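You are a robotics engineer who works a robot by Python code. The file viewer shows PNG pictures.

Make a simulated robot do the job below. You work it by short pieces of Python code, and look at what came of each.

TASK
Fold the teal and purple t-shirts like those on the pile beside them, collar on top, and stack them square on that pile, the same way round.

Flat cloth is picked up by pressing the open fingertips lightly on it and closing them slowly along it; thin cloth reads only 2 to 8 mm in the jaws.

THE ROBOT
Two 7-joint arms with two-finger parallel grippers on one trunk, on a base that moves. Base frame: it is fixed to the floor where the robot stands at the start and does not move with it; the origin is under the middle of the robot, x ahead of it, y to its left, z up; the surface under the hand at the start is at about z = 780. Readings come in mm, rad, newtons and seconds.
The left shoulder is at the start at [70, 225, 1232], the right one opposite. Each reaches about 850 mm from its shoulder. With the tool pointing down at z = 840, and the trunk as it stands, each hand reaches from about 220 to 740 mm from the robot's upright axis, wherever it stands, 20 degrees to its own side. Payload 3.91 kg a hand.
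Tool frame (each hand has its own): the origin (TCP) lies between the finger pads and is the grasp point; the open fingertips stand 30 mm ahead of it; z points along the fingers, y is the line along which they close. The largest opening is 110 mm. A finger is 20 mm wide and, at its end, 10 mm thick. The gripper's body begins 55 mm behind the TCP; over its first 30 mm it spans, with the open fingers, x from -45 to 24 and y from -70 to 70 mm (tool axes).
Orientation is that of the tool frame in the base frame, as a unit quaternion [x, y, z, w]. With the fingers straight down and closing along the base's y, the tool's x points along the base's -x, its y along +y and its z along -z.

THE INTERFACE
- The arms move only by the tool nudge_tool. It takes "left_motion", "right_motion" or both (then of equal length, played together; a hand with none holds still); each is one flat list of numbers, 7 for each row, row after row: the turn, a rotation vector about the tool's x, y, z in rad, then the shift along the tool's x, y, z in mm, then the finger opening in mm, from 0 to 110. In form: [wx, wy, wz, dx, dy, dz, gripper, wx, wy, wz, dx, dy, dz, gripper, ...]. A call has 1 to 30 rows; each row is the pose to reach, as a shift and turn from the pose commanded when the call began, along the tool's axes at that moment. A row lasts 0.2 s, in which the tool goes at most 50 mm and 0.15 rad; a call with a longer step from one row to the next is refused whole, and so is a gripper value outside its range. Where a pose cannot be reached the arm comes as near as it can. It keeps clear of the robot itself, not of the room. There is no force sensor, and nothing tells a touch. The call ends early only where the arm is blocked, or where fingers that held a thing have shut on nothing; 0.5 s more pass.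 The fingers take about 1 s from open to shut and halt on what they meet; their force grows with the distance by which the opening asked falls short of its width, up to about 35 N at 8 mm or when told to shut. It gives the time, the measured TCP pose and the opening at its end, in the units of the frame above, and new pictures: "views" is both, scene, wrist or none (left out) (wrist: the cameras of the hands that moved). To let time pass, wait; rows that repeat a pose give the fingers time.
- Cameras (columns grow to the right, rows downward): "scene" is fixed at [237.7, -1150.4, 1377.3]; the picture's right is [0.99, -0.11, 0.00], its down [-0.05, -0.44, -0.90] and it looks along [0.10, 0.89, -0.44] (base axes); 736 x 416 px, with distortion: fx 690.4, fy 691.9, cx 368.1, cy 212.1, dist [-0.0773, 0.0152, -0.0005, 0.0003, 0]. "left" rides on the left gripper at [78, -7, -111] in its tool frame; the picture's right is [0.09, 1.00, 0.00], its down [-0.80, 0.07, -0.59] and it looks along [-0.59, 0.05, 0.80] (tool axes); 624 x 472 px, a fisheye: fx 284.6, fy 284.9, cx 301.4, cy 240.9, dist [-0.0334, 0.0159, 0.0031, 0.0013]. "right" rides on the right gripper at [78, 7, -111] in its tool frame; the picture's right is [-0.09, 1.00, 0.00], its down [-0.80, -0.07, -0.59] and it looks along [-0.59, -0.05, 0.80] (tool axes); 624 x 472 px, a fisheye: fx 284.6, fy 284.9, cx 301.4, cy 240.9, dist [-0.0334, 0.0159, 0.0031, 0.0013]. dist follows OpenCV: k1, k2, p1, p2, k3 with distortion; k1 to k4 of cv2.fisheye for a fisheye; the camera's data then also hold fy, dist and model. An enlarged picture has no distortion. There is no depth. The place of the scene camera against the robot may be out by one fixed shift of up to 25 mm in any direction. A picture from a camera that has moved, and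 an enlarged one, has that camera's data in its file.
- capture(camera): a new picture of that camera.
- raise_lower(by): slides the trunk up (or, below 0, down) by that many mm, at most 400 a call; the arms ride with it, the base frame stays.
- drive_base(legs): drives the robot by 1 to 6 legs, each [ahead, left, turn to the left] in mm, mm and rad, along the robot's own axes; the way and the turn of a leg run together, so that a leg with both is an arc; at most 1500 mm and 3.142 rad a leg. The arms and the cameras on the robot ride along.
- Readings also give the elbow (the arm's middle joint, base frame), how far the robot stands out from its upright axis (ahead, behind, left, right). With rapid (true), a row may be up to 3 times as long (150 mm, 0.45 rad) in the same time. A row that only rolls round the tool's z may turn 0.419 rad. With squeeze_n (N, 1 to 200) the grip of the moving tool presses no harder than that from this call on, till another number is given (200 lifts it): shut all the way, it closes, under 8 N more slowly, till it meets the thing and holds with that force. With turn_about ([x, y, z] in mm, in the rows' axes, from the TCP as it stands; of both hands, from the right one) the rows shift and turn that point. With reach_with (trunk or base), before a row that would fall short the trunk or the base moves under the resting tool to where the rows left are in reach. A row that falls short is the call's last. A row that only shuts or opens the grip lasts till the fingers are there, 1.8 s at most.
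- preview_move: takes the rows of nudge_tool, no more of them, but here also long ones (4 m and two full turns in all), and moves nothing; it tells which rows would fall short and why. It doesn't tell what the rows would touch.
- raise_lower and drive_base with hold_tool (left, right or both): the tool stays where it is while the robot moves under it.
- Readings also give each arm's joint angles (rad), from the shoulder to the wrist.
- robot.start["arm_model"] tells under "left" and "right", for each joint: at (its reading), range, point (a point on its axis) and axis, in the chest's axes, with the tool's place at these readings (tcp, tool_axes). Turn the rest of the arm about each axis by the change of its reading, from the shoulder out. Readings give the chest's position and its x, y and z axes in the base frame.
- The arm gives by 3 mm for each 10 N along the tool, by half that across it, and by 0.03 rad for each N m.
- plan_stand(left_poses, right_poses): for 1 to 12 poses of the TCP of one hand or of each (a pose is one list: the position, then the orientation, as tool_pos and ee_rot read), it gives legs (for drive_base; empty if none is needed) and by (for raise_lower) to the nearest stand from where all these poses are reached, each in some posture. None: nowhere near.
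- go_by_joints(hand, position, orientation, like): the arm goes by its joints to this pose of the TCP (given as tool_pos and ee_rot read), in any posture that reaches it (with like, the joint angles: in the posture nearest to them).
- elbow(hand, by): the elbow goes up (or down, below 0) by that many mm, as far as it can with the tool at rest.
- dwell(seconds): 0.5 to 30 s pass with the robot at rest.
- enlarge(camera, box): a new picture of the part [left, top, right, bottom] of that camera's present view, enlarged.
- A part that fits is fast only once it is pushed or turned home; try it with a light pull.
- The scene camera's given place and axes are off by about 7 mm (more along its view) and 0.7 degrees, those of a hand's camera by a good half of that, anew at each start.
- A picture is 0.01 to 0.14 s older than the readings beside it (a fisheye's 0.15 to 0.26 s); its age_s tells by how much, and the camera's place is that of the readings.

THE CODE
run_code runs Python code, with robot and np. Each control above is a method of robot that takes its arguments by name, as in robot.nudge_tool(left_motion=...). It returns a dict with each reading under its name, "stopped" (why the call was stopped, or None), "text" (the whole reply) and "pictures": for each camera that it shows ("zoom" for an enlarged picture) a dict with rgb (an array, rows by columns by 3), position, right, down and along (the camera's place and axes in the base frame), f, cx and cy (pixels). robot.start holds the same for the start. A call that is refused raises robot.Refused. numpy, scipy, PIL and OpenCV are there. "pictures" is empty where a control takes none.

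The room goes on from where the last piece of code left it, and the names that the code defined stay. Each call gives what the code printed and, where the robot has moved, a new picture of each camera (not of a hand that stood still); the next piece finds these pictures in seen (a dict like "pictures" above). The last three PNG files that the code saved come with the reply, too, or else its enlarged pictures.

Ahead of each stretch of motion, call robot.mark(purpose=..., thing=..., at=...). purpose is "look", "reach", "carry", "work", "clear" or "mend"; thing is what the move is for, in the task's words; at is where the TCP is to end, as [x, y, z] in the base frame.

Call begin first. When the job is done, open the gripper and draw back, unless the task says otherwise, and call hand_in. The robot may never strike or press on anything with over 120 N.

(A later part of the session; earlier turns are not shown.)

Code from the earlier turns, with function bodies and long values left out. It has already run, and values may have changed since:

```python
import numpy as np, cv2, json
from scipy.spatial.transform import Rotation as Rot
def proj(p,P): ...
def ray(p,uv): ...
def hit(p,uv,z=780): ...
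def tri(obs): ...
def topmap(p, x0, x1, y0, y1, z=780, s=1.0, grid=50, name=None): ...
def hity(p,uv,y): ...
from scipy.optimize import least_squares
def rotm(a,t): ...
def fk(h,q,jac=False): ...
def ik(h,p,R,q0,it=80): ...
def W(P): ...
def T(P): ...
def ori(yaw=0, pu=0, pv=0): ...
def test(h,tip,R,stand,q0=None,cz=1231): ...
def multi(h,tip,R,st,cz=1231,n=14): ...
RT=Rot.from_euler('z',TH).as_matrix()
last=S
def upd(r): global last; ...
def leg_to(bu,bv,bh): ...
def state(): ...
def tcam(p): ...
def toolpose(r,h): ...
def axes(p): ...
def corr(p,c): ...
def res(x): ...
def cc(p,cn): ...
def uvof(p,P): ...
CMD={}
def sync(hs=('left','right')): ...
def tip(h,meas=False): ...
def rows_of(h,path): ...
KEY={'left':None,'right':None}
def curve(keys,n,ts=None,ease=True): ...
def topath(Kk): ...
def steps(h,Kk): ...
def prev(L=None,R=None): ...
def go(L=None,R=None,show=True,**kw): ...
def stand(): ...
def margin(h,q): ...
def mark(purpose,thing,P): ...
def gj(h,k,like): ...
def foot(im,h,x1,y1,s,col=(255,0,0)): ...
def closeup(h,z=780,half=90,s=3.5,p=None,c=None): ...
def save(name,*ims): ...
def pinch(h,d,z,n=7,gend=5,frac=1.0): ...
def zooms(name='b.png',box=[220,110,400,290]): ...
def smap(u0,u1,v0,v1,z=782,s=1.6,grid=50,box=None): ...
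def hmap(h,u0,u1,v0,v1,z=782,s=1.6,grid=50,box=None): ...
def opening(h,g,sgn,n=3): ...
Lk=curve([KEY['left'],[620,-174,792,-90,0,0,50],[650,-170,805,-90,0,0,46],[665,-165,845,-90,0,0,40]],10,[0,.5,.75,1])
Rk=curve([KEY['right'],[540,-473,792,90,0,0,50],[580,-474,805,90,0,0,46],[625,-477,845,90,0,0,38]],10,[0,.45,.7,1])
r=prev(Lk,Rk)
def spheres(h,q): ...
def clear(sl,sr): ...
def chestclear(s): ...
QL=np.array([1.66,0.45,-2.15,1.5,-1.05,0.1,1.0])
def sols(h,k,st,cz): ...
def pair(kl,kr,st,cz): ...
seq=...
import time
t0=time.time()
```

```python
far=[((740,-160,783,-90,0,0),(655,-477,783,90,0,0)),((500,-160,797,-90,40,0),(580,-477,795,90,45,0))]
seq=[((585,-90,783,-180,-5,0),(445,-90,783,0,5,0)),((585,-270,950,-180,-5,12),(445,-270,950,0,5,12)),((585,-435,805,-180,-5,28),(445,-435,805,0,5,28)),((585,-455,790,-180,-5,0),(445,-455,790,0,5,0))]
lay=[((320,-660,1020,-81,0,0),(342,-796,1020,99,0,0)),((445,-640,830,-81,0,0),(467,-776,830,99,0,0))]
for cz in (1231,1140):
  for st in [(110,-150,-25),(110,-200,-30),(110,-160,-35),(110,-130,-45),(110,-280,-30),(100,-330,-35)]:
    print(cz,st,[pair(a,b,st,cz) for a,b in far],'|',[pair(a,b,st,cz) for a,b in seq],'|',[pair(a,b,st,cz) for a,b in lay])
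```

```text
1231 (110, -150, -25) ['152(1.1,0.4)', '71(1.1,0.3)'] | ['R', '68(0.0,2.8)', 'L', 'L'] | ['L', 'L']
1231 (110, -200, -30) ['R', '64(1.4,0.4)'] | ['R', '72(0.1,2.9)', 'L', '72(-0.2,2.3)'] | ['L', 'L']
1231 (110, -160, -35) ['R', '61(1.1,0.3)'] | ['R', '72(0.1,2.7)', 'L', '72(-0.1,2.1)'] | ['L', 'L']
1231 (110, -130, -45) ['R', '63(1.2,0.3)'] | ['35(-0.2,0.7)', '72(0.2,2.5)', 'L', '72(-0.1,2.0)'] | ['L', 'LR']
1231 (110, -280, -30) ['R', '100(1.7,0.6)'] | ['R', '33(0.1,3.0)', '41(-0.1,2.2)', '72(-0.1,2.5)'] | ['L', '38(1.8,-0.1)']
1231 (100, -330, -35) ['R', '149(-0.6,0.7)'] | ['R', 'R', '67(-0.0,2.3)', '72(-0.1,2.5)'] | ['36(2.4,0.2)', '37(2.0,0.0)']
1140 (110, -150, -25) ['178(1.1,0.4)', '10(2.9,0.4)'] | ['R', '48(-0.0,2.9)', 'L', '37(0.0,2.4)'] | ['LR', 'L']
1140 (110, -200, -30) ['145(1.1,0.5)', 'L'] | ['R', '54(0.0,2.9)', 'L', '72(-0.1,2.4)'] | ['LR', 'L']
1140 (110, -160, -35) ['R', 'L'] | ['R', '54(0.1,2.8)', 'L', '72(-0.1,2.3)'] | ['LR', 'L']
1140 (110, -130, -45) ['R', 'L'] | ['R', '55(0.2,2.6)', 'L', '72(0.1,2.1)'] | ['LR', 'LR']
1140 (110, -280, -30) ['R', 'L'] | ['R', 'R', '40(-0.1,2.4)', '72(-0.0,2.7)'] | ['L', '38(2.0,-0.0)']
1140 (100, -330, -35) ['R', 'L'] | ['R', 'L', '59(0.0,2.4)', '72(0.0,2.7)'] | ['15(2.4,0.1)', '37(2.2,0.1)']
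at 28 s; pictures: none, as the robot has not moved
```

```python
def seqf(yr,t,y0=0): return [((585,-90,783,-180,-t,0),(445,-90,783,yr+y0,t,0)),((585,-270,950,-180,-t,12),(445,-270,950,yr+y0/2,t,12)),((585,-435,805,-180,-t,28),(445,-435,805,yr,t,28)),((585,-455,790,-180,-t,0),(445,-455,790,yr,t,0))]
for yr,t,y0 in ((180,10,0),(0,3,22)):
  for st in [(100,-300,0),(110,-290,-12),(110,-270,-20),(120,-250,-25),(110,-150,-25),(110,-100,-30)]:
    print(yr,st,[pair(a,b,st,1231) for a,b in far],'|',[pair(a,b,st,1231) for a,b in seqf(yr,t,y0)])
```

```text
180 (100, -300, 0) ['177(0.7,0.9)', '94(0.3,0.7)'] | ['R', '41(-0.4,0.3)', 'L', 'L']
180 (110, -290, -12) ['202(0.9,0.7)', '82(-0.0,0.7)'] | ['R', '41(-0.2,0.3)', 'L', '41(-0.1,-0.4)']
180 (110, -270, -20) ['167(1.0,0.6)', '79(1.6,0.6)'] | ['R', '41(-0.1,0.1)', 'L', '41(-0.1,-0.5)']
180 (120, -250, -25) ['152(1.0,0.5)', '71(1.6,0.5)'] | ['R', '41(-0.0,0.1)', 'L', '41(-0.1,-0.5)']
180 (110, -150, -25) ['152(1.1,0.4)', '71(1.1,0.3)'] | ['41(-0.4,-0.3)', '41(-0.1,-0.2)', 'L', 'L']
180 (110, -100, -30) ['R', '82(1.1,0.3)'] | ['41(-0.3,-0.3)', '41(-0.0,-0.4)', 'L', 'L']
0 (100, -300, 0) ['177(0.7,0.9)', '94(0.3,0.7)'] | ['R', 'R', 'L', 'L']
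0 (110, -290, -12) ['202(0.9,0.7)', '82(-0.0,0.7)'] | ['R', '44(-0.1,3.0)', 'L', '42(-0.3,2.8)']
0 (110, -270, -20) ['167(1.0,0.6)', '79(1.6,0.6)'] | ['R', '56(-0.0,2.9)', 'L', '55(-0.2,2.6)']
0 (120, -250, -25) ['152(1.0,0.5)', '71(1.6,0.5)'] | ['R', '56(0.1,2.8)', 'L', '60(-0.1,2.6)']
0 (110, -150, -25) ['152(1.1,0.4)', '71(1.1,0.3)'] | ['R', '54(0.0,2.6)', 'L', 'L']
0 (110, -100, -30) ['R', '82(1.1,0.3)'] | ['49(-0.2,2.3)', '52(0.1,2.4)', 'L', 'L']
at 28 s; pictures: none, as the robot has not moved
```

```python
for st in [(120,-125,-25),(120,-110,-22),(115,-130,-22),(120,-120,-28)]:
    print(st,[pair(a,b,st,1231) for a,b in far],'|',[pair((585,-90,783,-180,-t,0),(445,-90,783,y,t,0),st,1231) for y,t in((0,0),(10,0),(22,0),(180,10))],[pair((585,-200,930,-180,-t,5),(445,-200,930,y,t,5),st,1231) for y,t in((0,0),(10,0),(180,10))])
for st in [(115,-300,-30),(110,-330,-30),(110,-360,-30),(110,-330,-40)]:
    print(st,[pair((585,-330,930,-180,0,15),(445,-330,930,0,0,15),st,1231)]+[pair((585,-435,805,-180,0,t),(445,-435,805,0,0,t),st,1231) for t in (20,30,40)],'|',[pair(a,b,st,1231) for a,b in lay])
```

```text
(120, -125, -25) ['166(1.1,0.4)', '72(1.1,0.3)'] | ['40(-0.2,2.9)', '40(-0.2,2.7)', '38(-0.2,2.4)', '41(-0.3,-0.1)'] ['39(0.1,2.9)', '40(0.1,2.8)', '41(0.1,0.0)']
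(120, -110, -22) ['189(1.1,0.4)', '78(1.2,0.2)'] | ['40(-0.2,2.9)', '40(-0.2,2.7)', '38(-0.2,2.5)', '41(-0.3,-0.1)'] ['39(0.1,2.9)', '40(0.1,2.8)', '41(-0.0,-0.0)']
(115, -130, -22) ['183(1.1,0.4)', '76(1.1,0.3)'] | ['40(-0.2,2.9)', '40(-0.2,2.7)', '38(-0.2,2.5)', '41(-0.3,-0.1)'] ['39(0.1,3.0)', '40(0.1,2.8)', '41(-0.0,-0.0)']
(120, -120, -28) ['R', '71(1.2,0.3)'] | ['40(-0.2,2.8)', '40(-0.2,2.6)', '38(-0.2,2.4)', '41(-0.3,-0.2)'] ['39(0.1,2.9)', '39(0.1,2.7)', '41(0.1,-0.0)']
(115, -300, -30) ['34(0.1,2.8)', '31(0.0,2.4)', '14(-0.0,2.2)', 'L'] | ['L', '37(1.9,-0.0)']
(110, -330, -30) ['35(0.1,2.9)', '34(0.0,2.4)', '19(0.0,2.3)', 'L'] | ['36(2.4,0.2)', '37(1.9,0.1)']
(110, -360, -30) ['36(0.1,2.9)', '36(0.1,2.5)', '24(0.1,2.3)', 'L'] | ['37(2.5,0.3)', '37(2.0,0.2)']
(110, -330, -40) ['37(0.2,2.7)', '39(0.1,2.3)', '30(0.1,2.2)', 'L'] | ['36(2.5,0.1)', '37(2.2,-0.0)']
at 28 s; pictures: none, as the robot has not moved
```

```python
def drive(bu,bv,bh,**kw):
    x0,y0,h0=last['robot x, y, heading']; old={h:toolpose(last,h) for h in('left','right')}
    upd(robot.drive_base(legs=[leg_to(bu,bv,bh)],**kw))
    for h in('left','right'):
        p,R=toolpose(last,h); dR=R@old[h][1].T; dy=np.degrees(np.arctan2(dR[1,0],dR[0,0]))
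        CMD[h]=dict(p=p,R=R,g=CMD[h]['g']); k=KEY[h].copy(); k[:3]=tip(h)
        Rt=RT.T@R; s=least_squares(lambda a:Rot.from_matrix(ori(*a)@Rt.T).as_rotvec(),[k[3]+dy,k[4],k[5]]); k[3:6]=s.x; KEY[h]=k
    state(); print(KEY)
mark('reach','teal t-shirt',(742,-160,800))
drive(118,-125,-23)
```

```text
t 30.4 stand [ 118. -125.] -22.9 chest z 1231.8
left tip [ 749.4 -219.7  845. ] z [ 0. -0. -1.] x [ 0.39  0.92 -0.  ] grip 40.0 q [ 1.66  0.23 -2.18  0.97 -1.11  0.38  0.81] elbow [ 564.  -11. 1247.]
right tip [ 592.4 -492.8  845. ] z [ 0.  0. -1.] x [-0.39 -0.92 -0.  ] grip 39.8 q [ 1.71  0.34 -2.17  1.23 -1.08  0.3   0.92] elbow [ 327. -546. 1261.]
{'left': array([ 749.37, -219.66,  845.  , -112.97,    0.16,   -0.17,   40.  ]), 'right': array([ 592.42, -492.77,  845.  ,   67.03,    0.08,    0.08,   38.  ])}
at 30 s; pictures: scene, right, left
```

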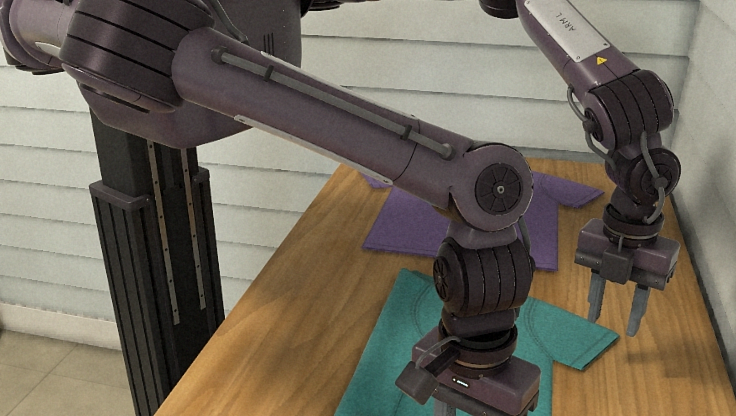

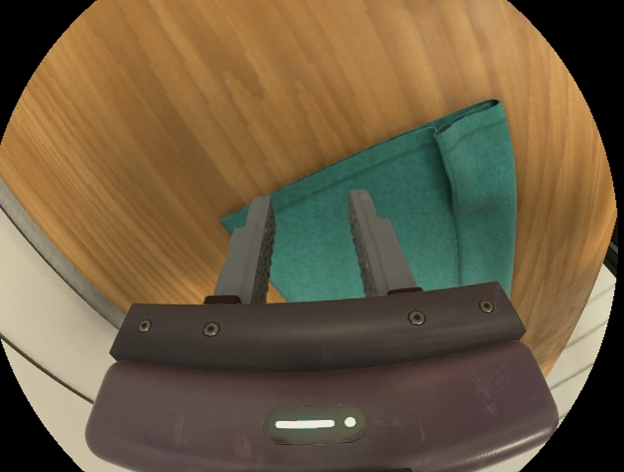

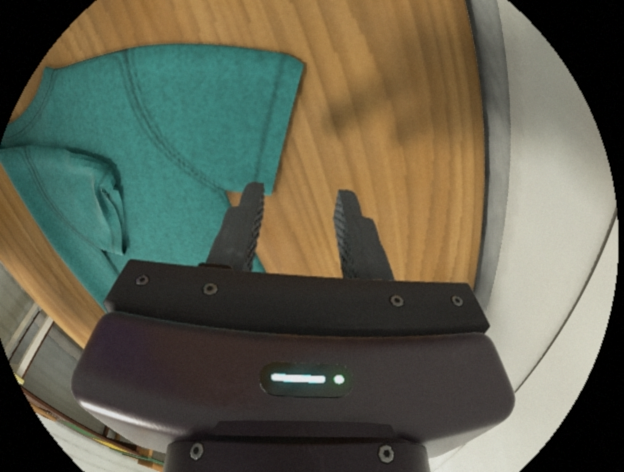

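```python
save('b.png',hmap('left',400,800,-300,-20,z=783,grid=20,s=2.2),hmap('right',400,800,-540,-340,z=783,grid=20,s=2.2))
```

```text
at 30 s; pictures: b.png
```

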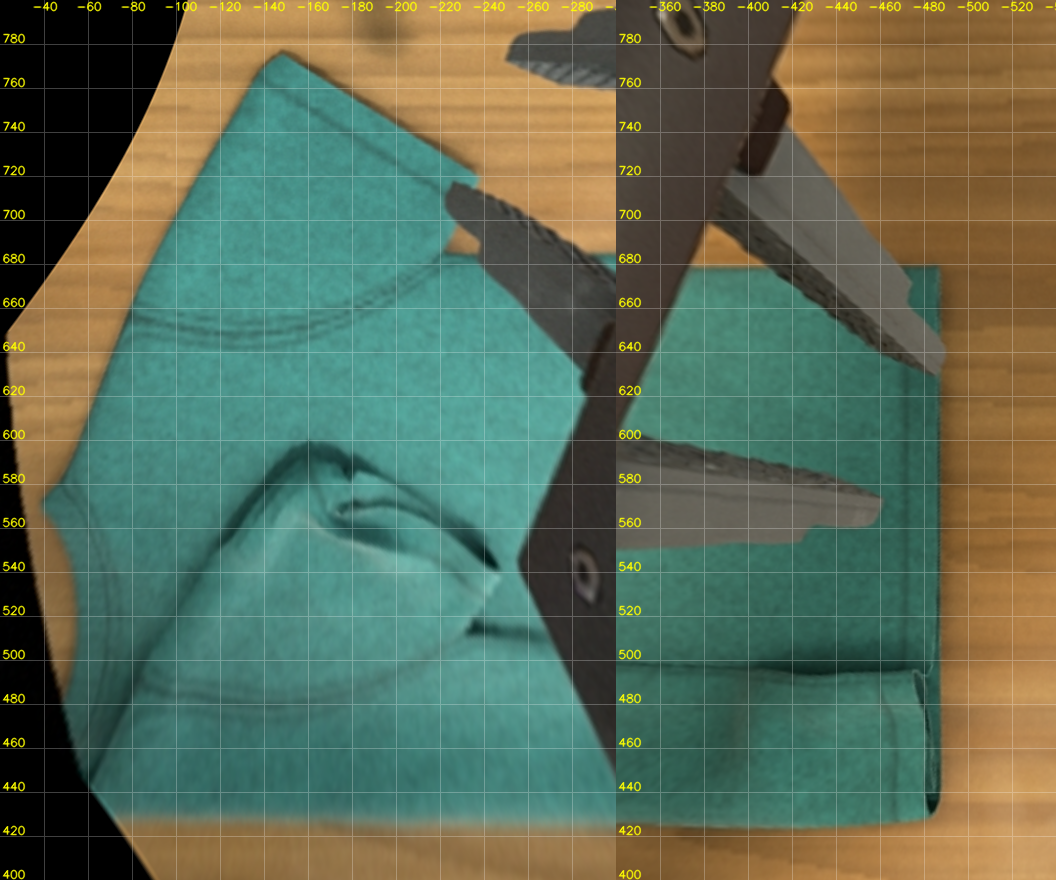

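```python
def pinch(h,d,z,n=7,gend=4,frac=1.0):
    k=KEY[h].copy(); g0=k[6]; gs=list(np.linspace(g0,0,n+1)[1:])+[0,0]; out=[]
    for g in gs:
        q=k.copy(); q[:2]+=np.array(d)*frac*(g0-max(g,gend))/2; q[2]=z; q[6]=g; out.append(q)
    return np.array(out)
Lk=curve([KEY['left'],[745,-157,802,-92,0,0,39],[745,-154,779.5,-90,0,0,39]],9,[0,.62,1])
Rk=curve([KEY['right'],[652,-475,802,88,0,0,35],[654.5,-474,779.5,90,0,0,35]],9,[0,.62,1])
r=prev(Lk,Rk)
if not any('short' in k for k in r):
    go(Lk,Rk); save('a.png',closeup('left',z=783,half=70,s=4),closeup('right',z=783,half=70,s=4))
```

```text
left max step (np.float64(17.7), np.float64(0.088)) 9
right max step (np.float64(17.7), np.float64(0.088)) 9
every row is in reach
t 32.9 stand [ 118. -125.] -22.9 chest z 1231.8
left tip [ 744.8 -153.9  782.9] z [ 0.   -0.01 -1.  ] x [ 0.    1.   -0.01] grip 38.8 q [ 1.52  0.41 -2.1   1.05 -1.06  0.22  1.11] elbow [ 571.   43. 1209.]
right tip [ 655.8 -474.1  782.4] z [ 0.  0. -1.] x [-0. -1. -0.] grip 34.8 q [ 1.47 -0.02 -2.3   0.6  -1.02  0.51  0.41] elbow [ 378. -453. 1189.]
 err left [-0.2  0.1  3.4] [-0.3  0.1 -0.1]
 err right [ 1.3 -0.1  2.9] [-0.  -0.2 -0.2]
["left joints allow a turn about the tool's z of: [4.363, -2.269]", "right joints allow a turn about the tool's z of: [2.967, -3.665]"]
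at 33 s; pictures: scene, right, left, a.png
```

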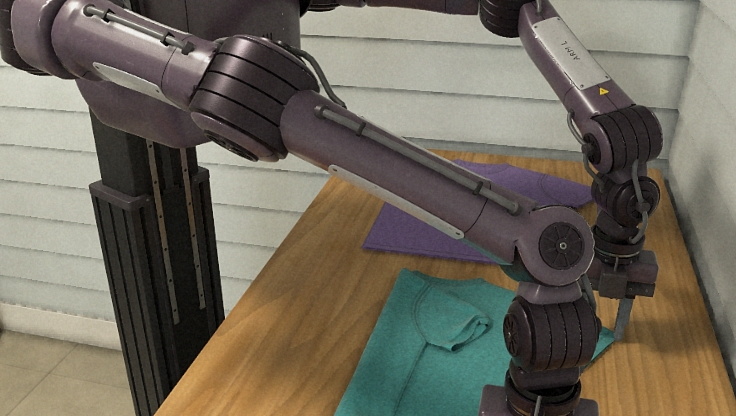

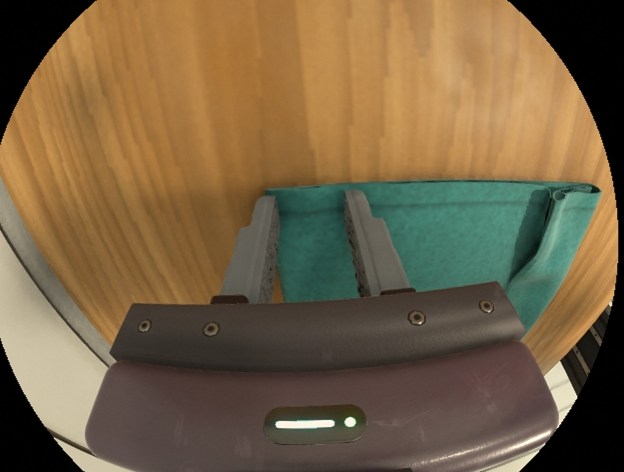

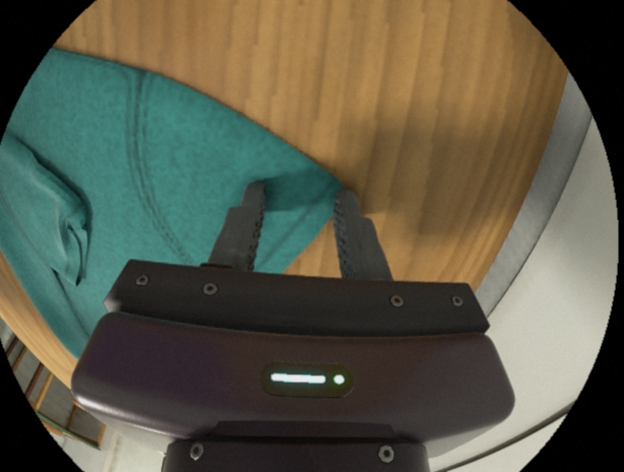

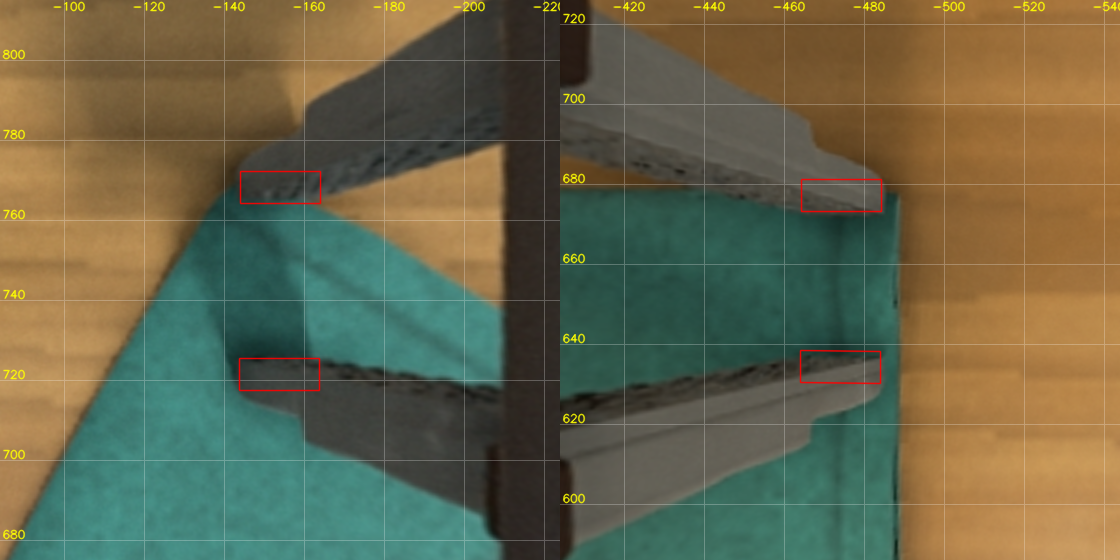

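```python
mark('work','teal t-shirt',(500,-154,803))
go(pinch('left',(-1,0),779.5),pinch('right',(-1,0),779.5));Z=zooms()
save('a.png',hmap('left',400,800,-260,-20,z=783,grid=20,s=2),hmap('right',400,800,-540,-340,z=783,grid=20,s=2))
```

```text
t 40.3 stand [ 118. -125.] -22.9 chest z 1231.8
left tip [ 728.3 -154.3  782.8] z [ 0. -0. -1.] x [ 0.01  1.   -0.  ] grip 3.5 q [ 1.53  0.44 -2.08  1.15 -1.07  0.17  1.15] elbow [ 571.   54. 1211.]
right tip [ 641.4 -474.   782.4] z [ 0.01 -0.   -1.  ] x [ 0. -1.  0.] grip 5.0 q [ 1.51  0.07 -2.23  0.77 -1.02  0.4   0.44] elbow [ 369. -479. 1201.]
 err left [ 0.8 -0.3  3.3] [-0.1 -0.1 -0.4]
 err right [2.4 0.  2.9] [-0.3 -0.4  0. ]
["left joints allow a turn about the tool's z of: [4.363, -2.094]", "right joints allow a turn about the tool's z of: [3.142, -3.665]"]
at 40 s; pictures: scene, right, left, b.png, a.png
```

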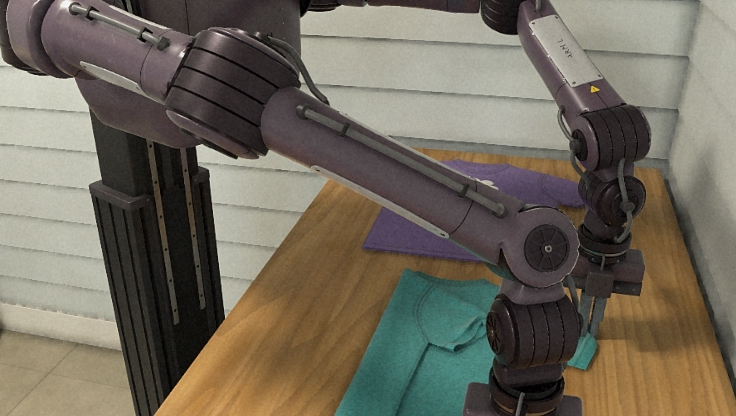

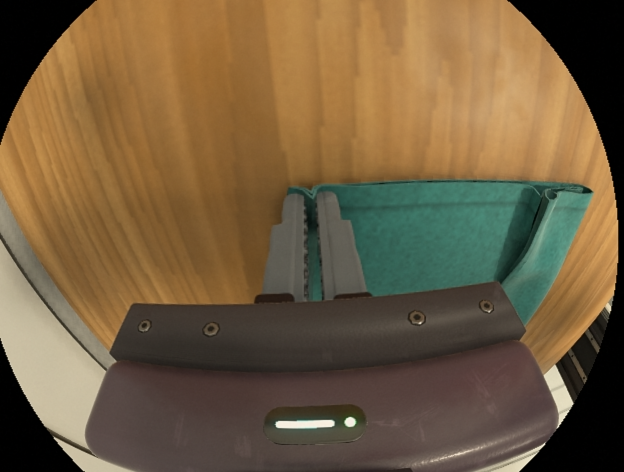

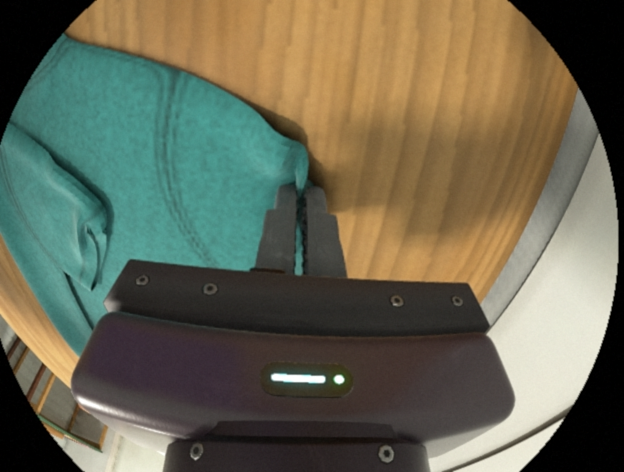

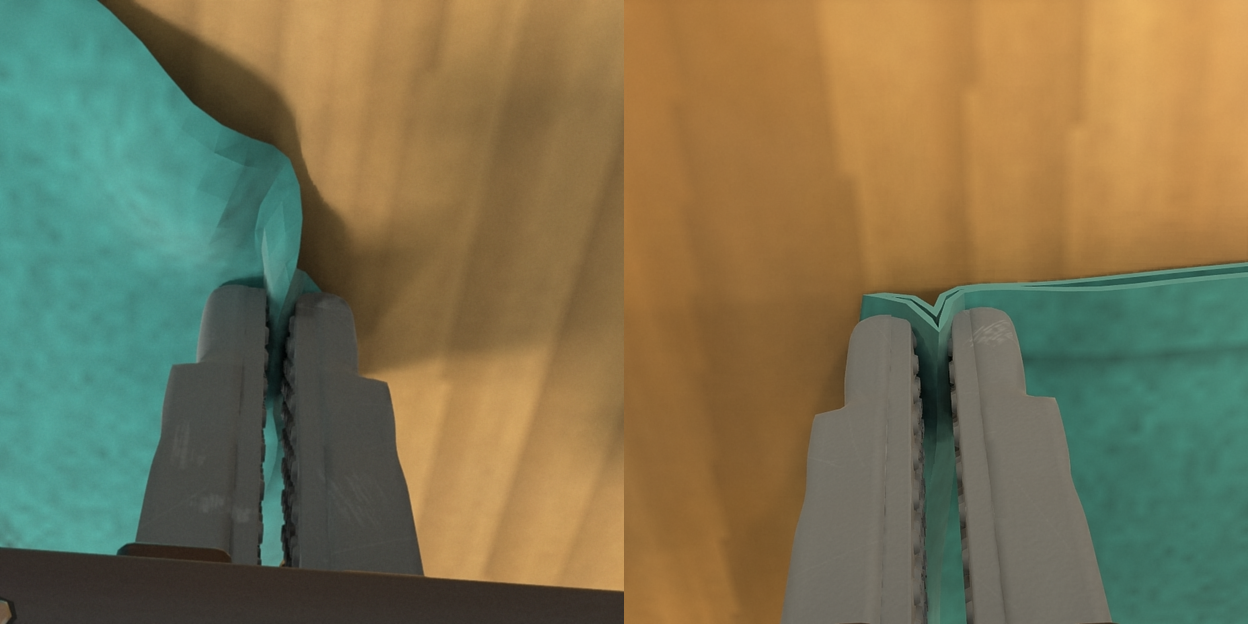

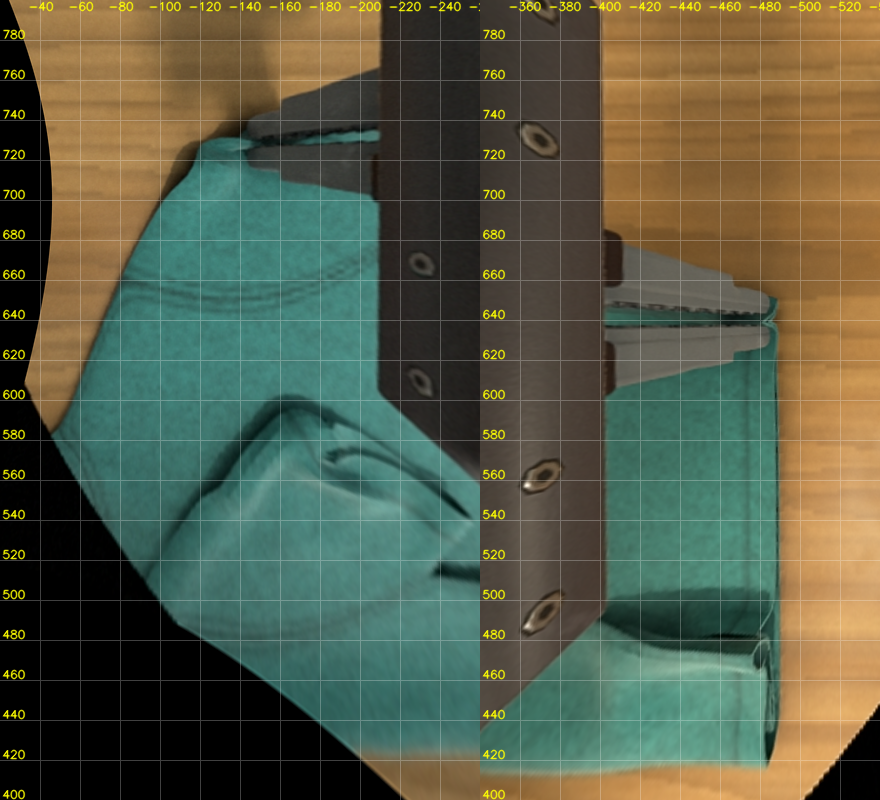

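```python
Lk=curve([KEY['left'],[718,-154,818,-90,0,0,0],[676,-154,872,-90,8,0,0],[606,-154,898,-90,20,0,0],[540,-154,866,-90,35,0,0],[502,-154,804,-90,46,0,0]],17,[0,.14,.32,.52,.75,1])
Rk=curve([KEY['right'],[638,-474,793,90,0,0,0],[626,-474,809,90,8,0,0],[605,-474,818,90,22,0,0],[583,-474,811,90,37,0,0],[568,-474,796,90,48,0,0]],17,[0,.14,.32,.52,.75,1])
r=prev(Lk,Rk)
if not any('short' in k for k in r):
    go(Lk,Rk);Z=zooms(box=[200,100,420,300])
    save('a.png',hmap('left',400,700,-260,-20,z=786,grid=20,s=2),hmap('right',400,700,-540,-340,z=785,grid=20,s=2),smap(400,700,-360,-20,z=786,grid=20,s=2,box=[320,250,640,416]))
```

```text
left max step (np.float64(31.7), np.float64(0.088)) 17
right max step (np.float64(11.5), np.float64(0.096)) 17
left hand would fall short: row 17 (row 17: joint 5, 7 at its end (1 is at the shoulder); short by 12.0 mm and 0.017 rad; another posture of the arm reaches the last pose; with reach_with the robot looks for a place from which the rows are in reach)
at 40 s; pictures: scene
```

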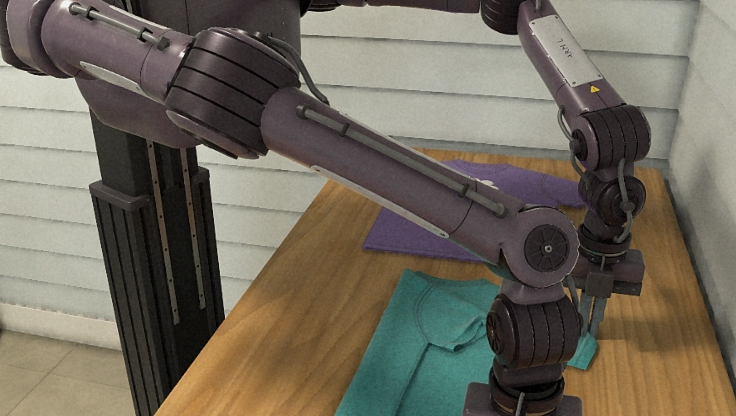

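```python
Lk=curve([KEY['left'],[718,-154,818,-90,0,0,0],[676,-154,872,-90,6,0,0],[606,-154,898,-90,16,0,0],[540,-154,866,-90,27,0,0],[502,-154,804,-90,35,0,0]],17,[0,.14,.32,.52,.75,1])
r=prev(Lk,Rk)
if not any('short' in k for k in r):
    go(Lk,Rk);Z=zooms(box=[200,100,420,300])
    save('a.png',hmap('left',400,700,-260,-20,z=786,grid=20,s=2),hmap('right',400,700,-540,-340,z=785,grid=20,s=2),smap(400,700,-360,-20,z=786,grid=20,s=2,box=[320,250,640,416]))
```

```text
left max step (np.float64(31.4), np.float64(0.068)) 17
right max step (np.float64(11.5), np.float64(0.096)) 17
every row is in reach
t 44.8 stand [ 118. -125.] -22.9 chest z 1231.3
left tip [ 502.1 -154.3  803.9] z [ 0.57 -0.   -0.82] x [ 0.01  1.   -0.  ] grip 3.5 q [ 1.66 -0.06 -2.39  2.11 -1.36 -0.67  2.68] elbow [ 534.  -88. 1243.]
right tip [ 566.9 -474.4  795.7] z [ 0.74 -0.   -0.67] x [-0. -1. -0.] grip 4.8 q [ 1.35  0.91 -2.17  1.84  0.06 -0.55  0.05] elbow [ 182. -639. 1177.]
 err left [ 0.1 -0.3 -0.1] [ 0.   0.1 -0.3]
 err right [-1.1 -0.4 -0.3] [ 0.2  0.3 -0.1]
["left joints allow a turn about the tool's z of: [5.76, -0.349]", "right joints allow a turn about the tool's z of: [4.538, -3.316]"]
at 46 s; pictures: scene, right, left, b.png, a.png
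```

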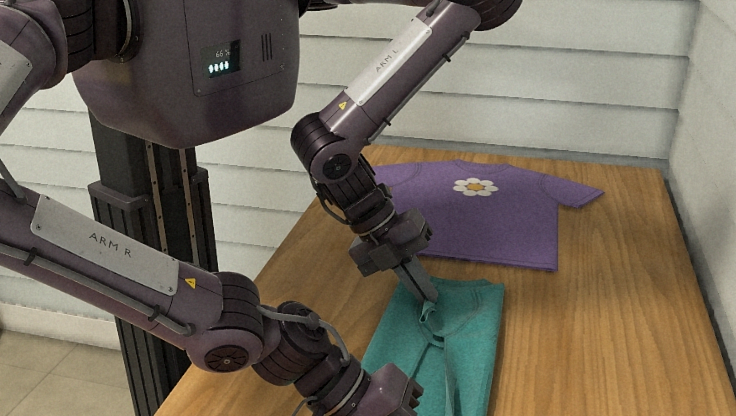

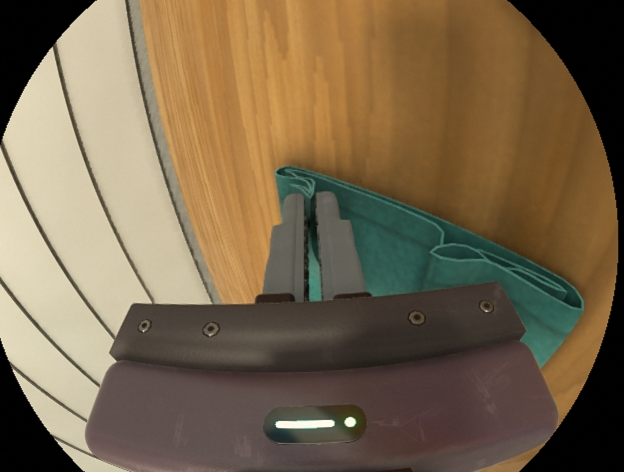

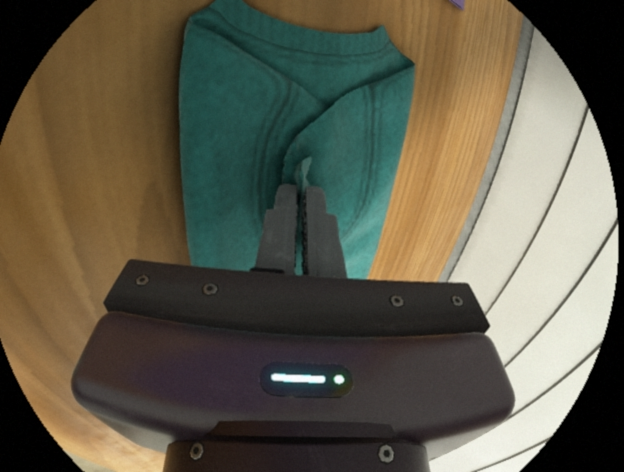

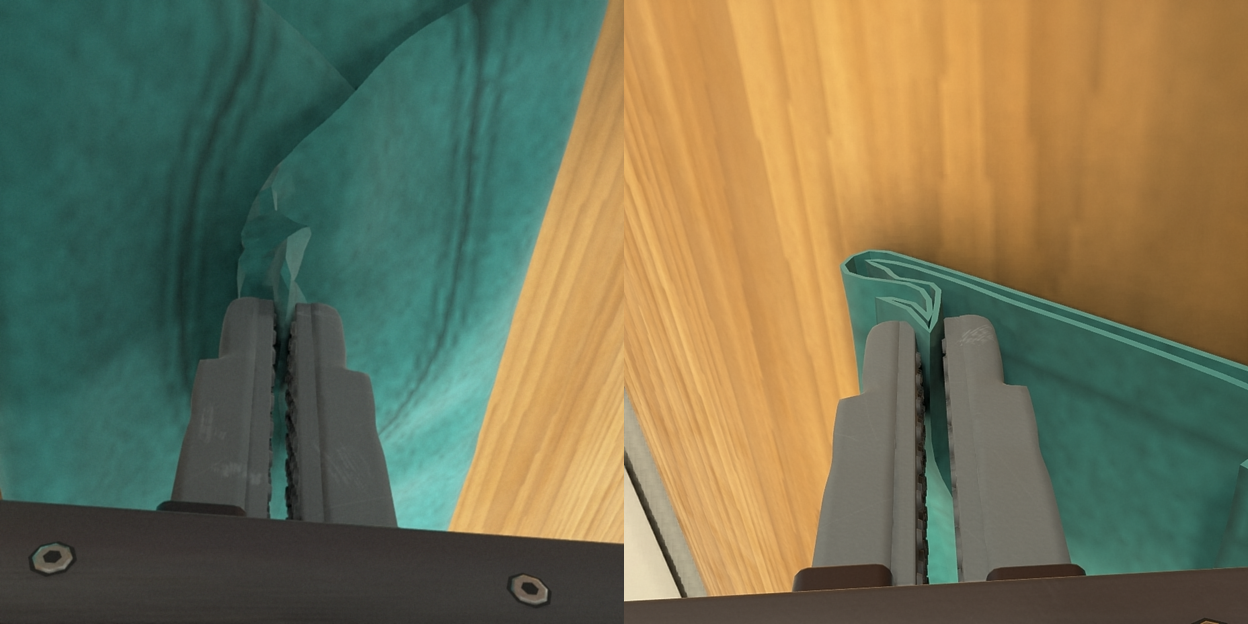

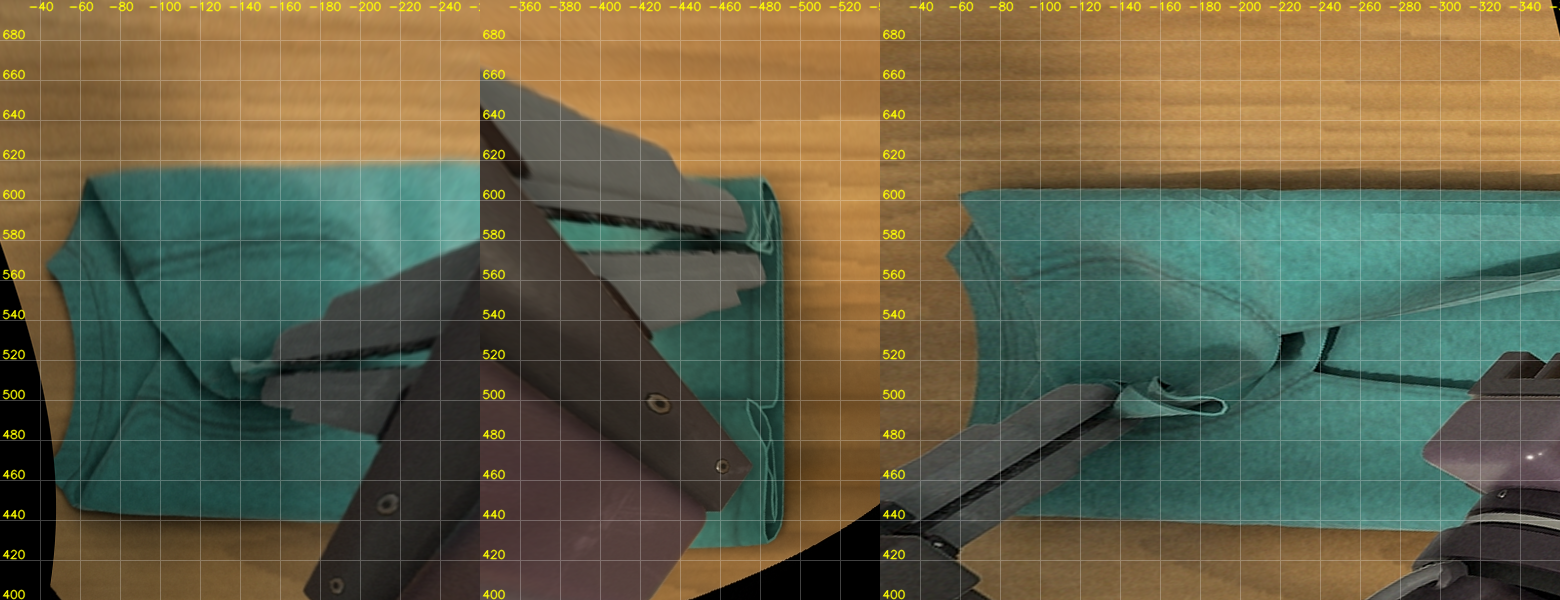

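```python
mark('clear','teal t-shirt',(515,-154,812))
go(opening('left',34,(1,0)),opening('right',30,(1,0)));Z=zooms(box=[220,110,400,290])
za=robot.enlarge(camera='scene',box=[340,260,540,416])['pictures']['zoom'];save('a.png',za['rgb'])
```

```text
t 46.6 stand [ 118. -125.] -22.9 chest z 1231.3
left tip [ 514.2 -154.1  813.1] z [ 0.57  0.   -0.82] x [0.01 1.   0.  ] grip 34.0 q [ 1.7  -0.01 -2.38  2.13 -1.34 -0.65  2.62] elbow [ 540.  -76. 1255.]
right tip [ 575.6 -474.6  805.2] z [ 0.74  0.   -0.67] x [-0. -1. -0.] grip 29.8 q [ 1.36  0.91 -2.15  1.84  0.03 -0.54  0.07] elbow [ 183. -640. 1180.]
 err left [-0.1 -0.1  0.5] [ 0.3 -0.  -0.3]
 err right [-1.1 -0.6 -0.5] [ 0.2 -0.2 -0.1]
["left joints allow a turn about the tool's z of: [5.76, -0.349]", "right joints allow a turn about the tool's z of: [4.538, -3.316]"]
at 47 s; pictures: scene, right, left, b.png, a.png
```

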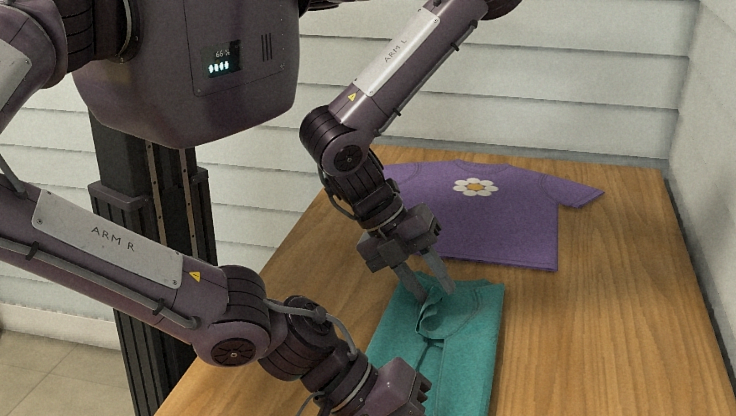

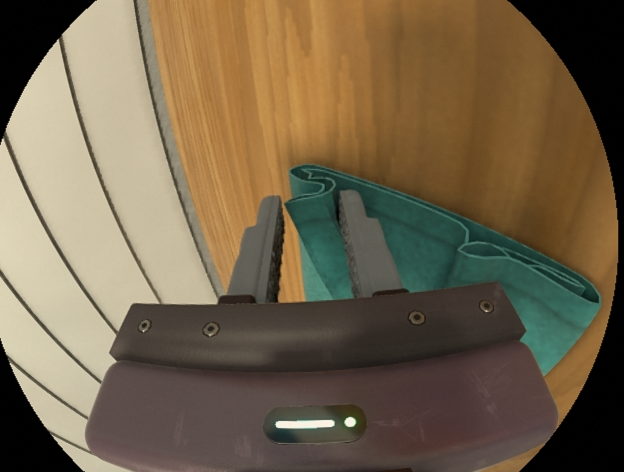

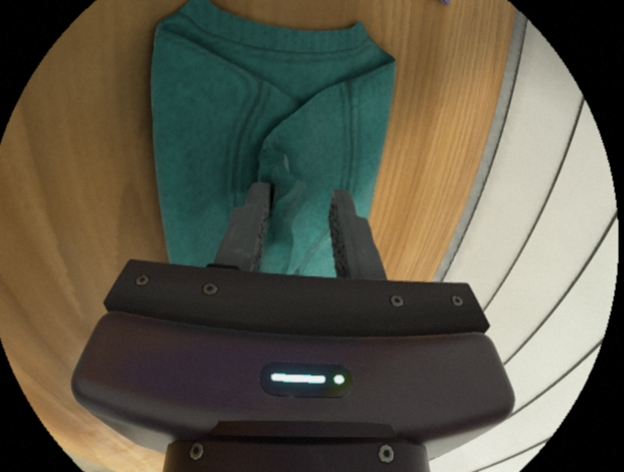

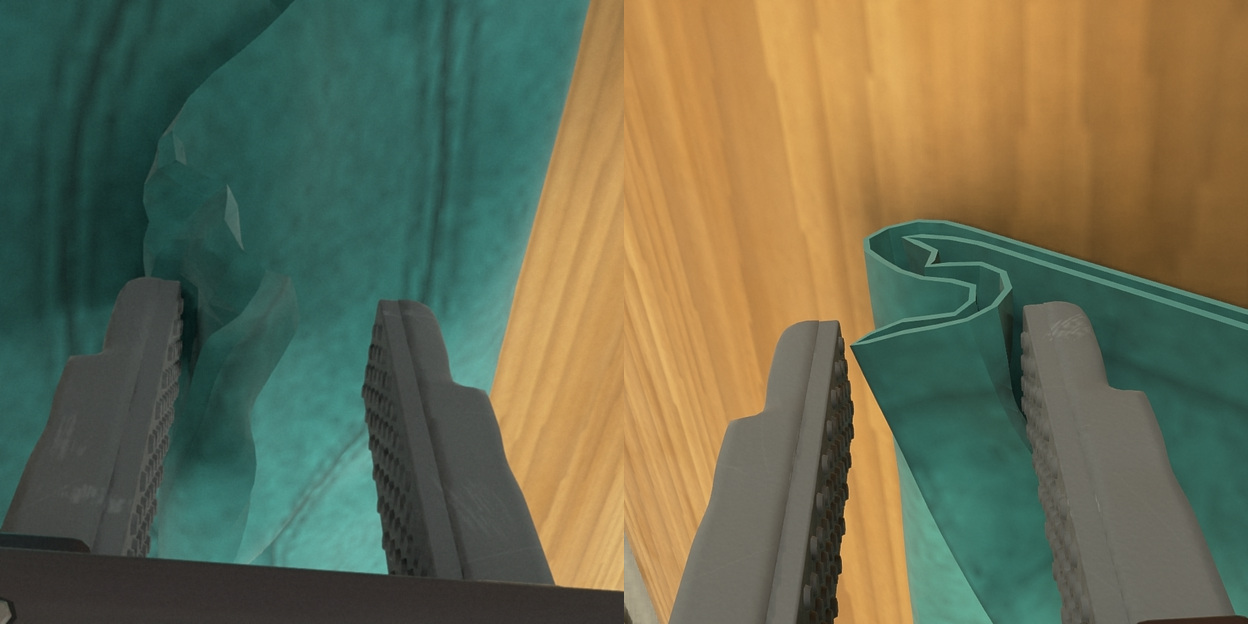

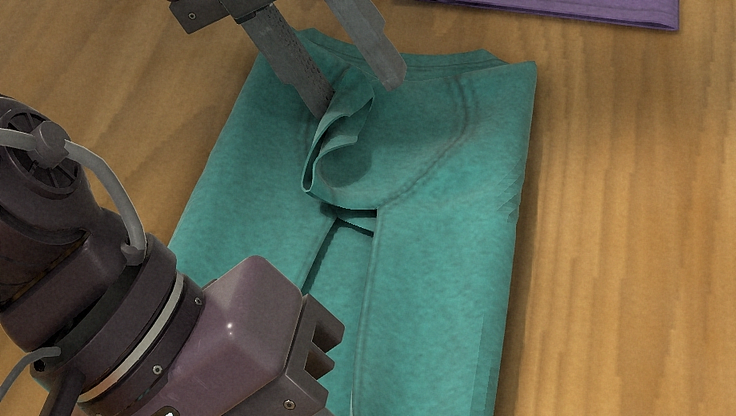

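```python
def hitv(p,uv,v):
    d=ray(p,uv); o=np.array(p['position']); t=(v-o[1])/d[:,1]; return o+d*t[:,None]
print(hitv(cc(Z['right'],'right'),[(227,346),(388,285),(242,240),(300,222)],-485).round())
def fingers(h):
    p,R=toolpose(last,h); g=last[h+'_gripper_width']; return [T(p+R@np.array([0,s*g/2,30.])).round() for s in(-1,1)]
print(fingers('right'),fingers('left'))
```

```text
[[ 576. -485.  821.]
 [ 570. -485.  790.]
 [ 607. -485.  792.]
 [ 604. -485.  779.]]
[array([ 586., -475.,  816.]), array([ 566., -474.,  794.])] [array([ 500., -154.,  803.]), array([ 528., -154.,  823.])]
at 47 s; pictures: none, as the robot has not moved
```

```python
mark('work','teal t-shirt',(430,-165,850))
Lk=curve([KEY['left'],[492,-161,807,-90,12,0,46],[455,-168,802,-90,0,0,50],[432,-170,804,-90,0,0,50],[432,-160,860,-95,0,0,50]],15,[0,.3,.55,.72,1])
Rk=curve([KEY['right'],[558,-473,801,90,24,0,40],[536,-472,796,90,0,0,40],[527,-472,799,90,-8,0,40],[510,-465,860,85,-4,0,45]],15,[0,.3,.58,.72,1])
r=prev(Lk,Rk)
if not any('short' in k for k in r):
    go(Lk,Rk)
    save('a.png',hmap('left',380,660,-300,-20,z=786,grid=20,s=2),hmap('right',380,660,-540,-300,z=785,grid=20,s=2),smap(380,660,-360,-20,z=786,grid=20,s=2,box=[320,250,640,416]))
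```

```text
left max step (np.float64(14.6), np.float64(0.089)) 15
right max step (np.float64(16.1), np.float64(0.134)) 15
every row is in reach
t 50.9 stand [ 118. -125.] -22.9 chest z 1232.7
left tip [ 431.4 -160.4  860.3] z [ 0.  0. -1.] x [0.09 1.   0.  ] grip 49.2 q [ 1.78  0.45 -2.08  2.26 -1.13 -0.12  2.06] elbow [ 568.   56. 1280.]
right tip [ 508.5 -465.1  860.6] z [-0.07  0.01 -1.  ] x [-0.08 -1.   -0.  ] grip 44.0 q [ 1.71  0.53 -2.03  1.58 -1.23  0.16  0.72] elbow [ 287. -587. 1262.]
 err left [-0.6 -0.4  0.3] [ 0.1 -0.1  0.1]
 err right [-1.5 -0.1  0.6] [ 0.4 -0.1  0.1]
["left joints allow a turn about the tool's z of: [5.236, -1.047]", "right joints allow a turn about the tool's z of: [2.269, -3.84]"]
at 51 s; pictures: scene, right, left, a.png
```

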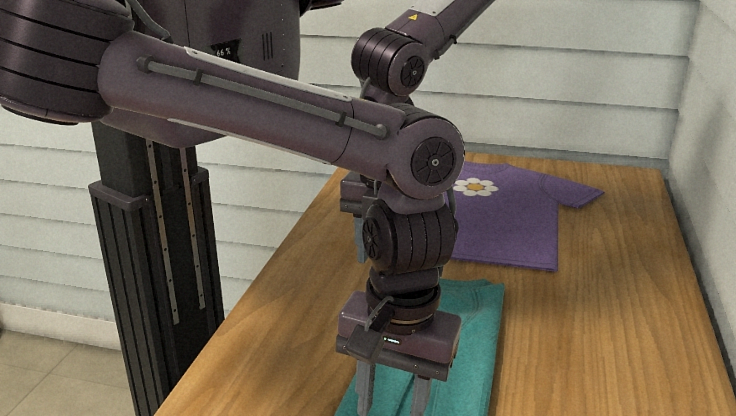

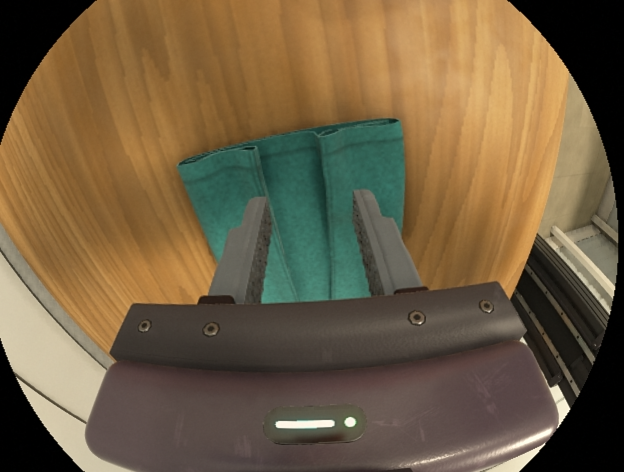

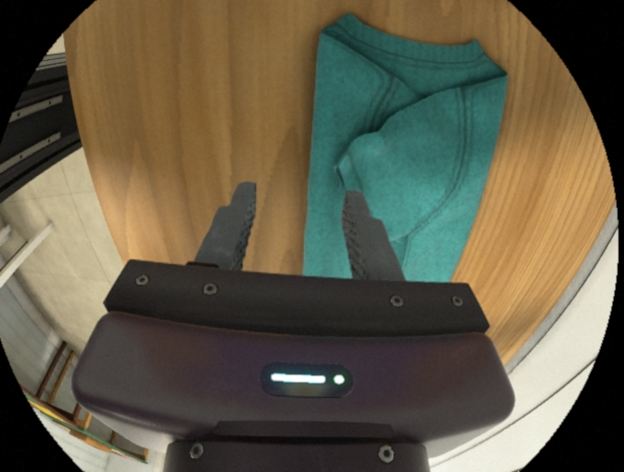

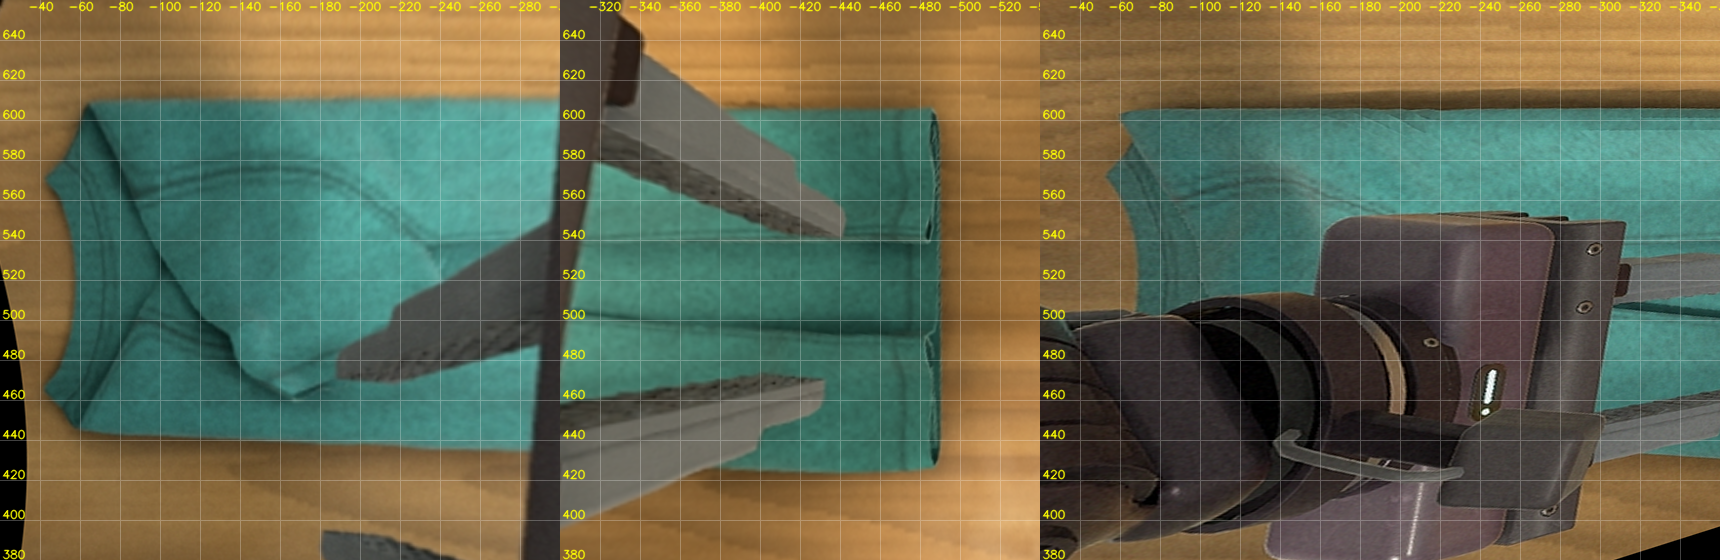

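```python
A_=stand()
for st in [A_,(118,-200,-26),(118,-270,-29),(118,-320,-32)]:
    print(np.round(st),pair((592,-87,783,-180,-3,0),(458,-87,783,8,3,0),st,1231),pair((592,-269,948,-180,-3,8),(458,-269,948,8,3,8),st,1231),[pair((592,-436,808,-180,-3,t),(458,-436,808,0,3,t),st,1231) for t in (25,32)],pair((592,-520,803,-180,-3,0),(458,-520,803,0,3,0),st,1231))
Lk=curve([KEY['left'],[560,-110,865,-145,-3,0,42],[592,-88,830,-178,-3,0,36],[592,-87,802,-180,-3,0,36]],18,[0,.45,.8,1])
Rk=curve([KEY['right'],[455,-270,875,45,3,0,42],[457,-100,840,11,3,0,36],[458,-87,802,8,3,0,36]],18,[0,.45,.8,1])
r=prev(Lk,Rk)
```

```text
[ 118. -125.  -23.] 52(-0.3,2.7) 50(0.0,2.7) ['L', 'L'] L
[ 118 -200  -26] R 52(0.1,2.8) ['L', 'L'] L
[ 118 -270  -29] R 50(0.0,2.8) ['26(-0.1,2.2)', 'L'] 56(-0.1,2.4)
[ 118 -320  -32] R 30(0.0,2.8) ['45(0.0,2.3)', '34(-0.0,2.2)'] 57(-0.0,2.5)
left max step (np.float64(19.8), np.float64(0.147)) 18
right max step (np.float64(42.3), np.float64(0.146)) 18
every row is in reach
at 51 s; pictures: scene
```

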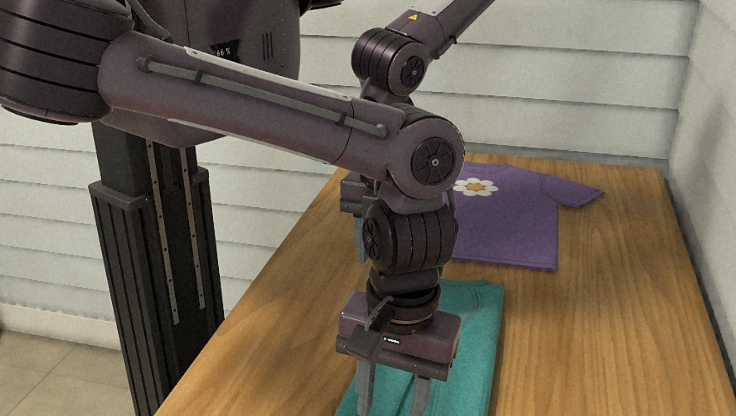

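```python
mark('reach','teal t-shirt',(525,-87,783))
go(Lk,Rk); save('a.png',closeup('left',z=785,half=70,s=4),closeup('right',z=785,half=70,s=4))
```

```text
t 55.7 stand [ 118. -125.] -22.9 chest z 1231.5
left tip [592.2 -87.4 802.3] z [-0.05 -0.   -1.  ] x [ 1.   -0.   -0.05] grip 35.2 q [ 1.67  0.79 -2.16  1.84 -1.06 -0.02 -0.16] elbow [ 555.  155. 1242.]
right tip [457.6 -86.9 802.4] z [ 0.05  0.   -1.  ] x [-0.99 -0.14 -0.05] grip 35.0 q [ 1.44 -0.34 -1.92  1.46 -1.25 -0.15  2.84] elbow [ 392. -355. 1187.]
 err left [ 0.2 -0.4  0.3] [-0.1 -0.1 -0. ]
 err right [-0.4  0.1  0.4] [ 0.3  0.  -0.1]
["left joints allow a turn about the tool's z of: [2.967, -3.316]", "right joints allow a turn about the tool's z of: [0.175, -0.349]"]
at 56 s; pictures: scene, right, left, a.png
```

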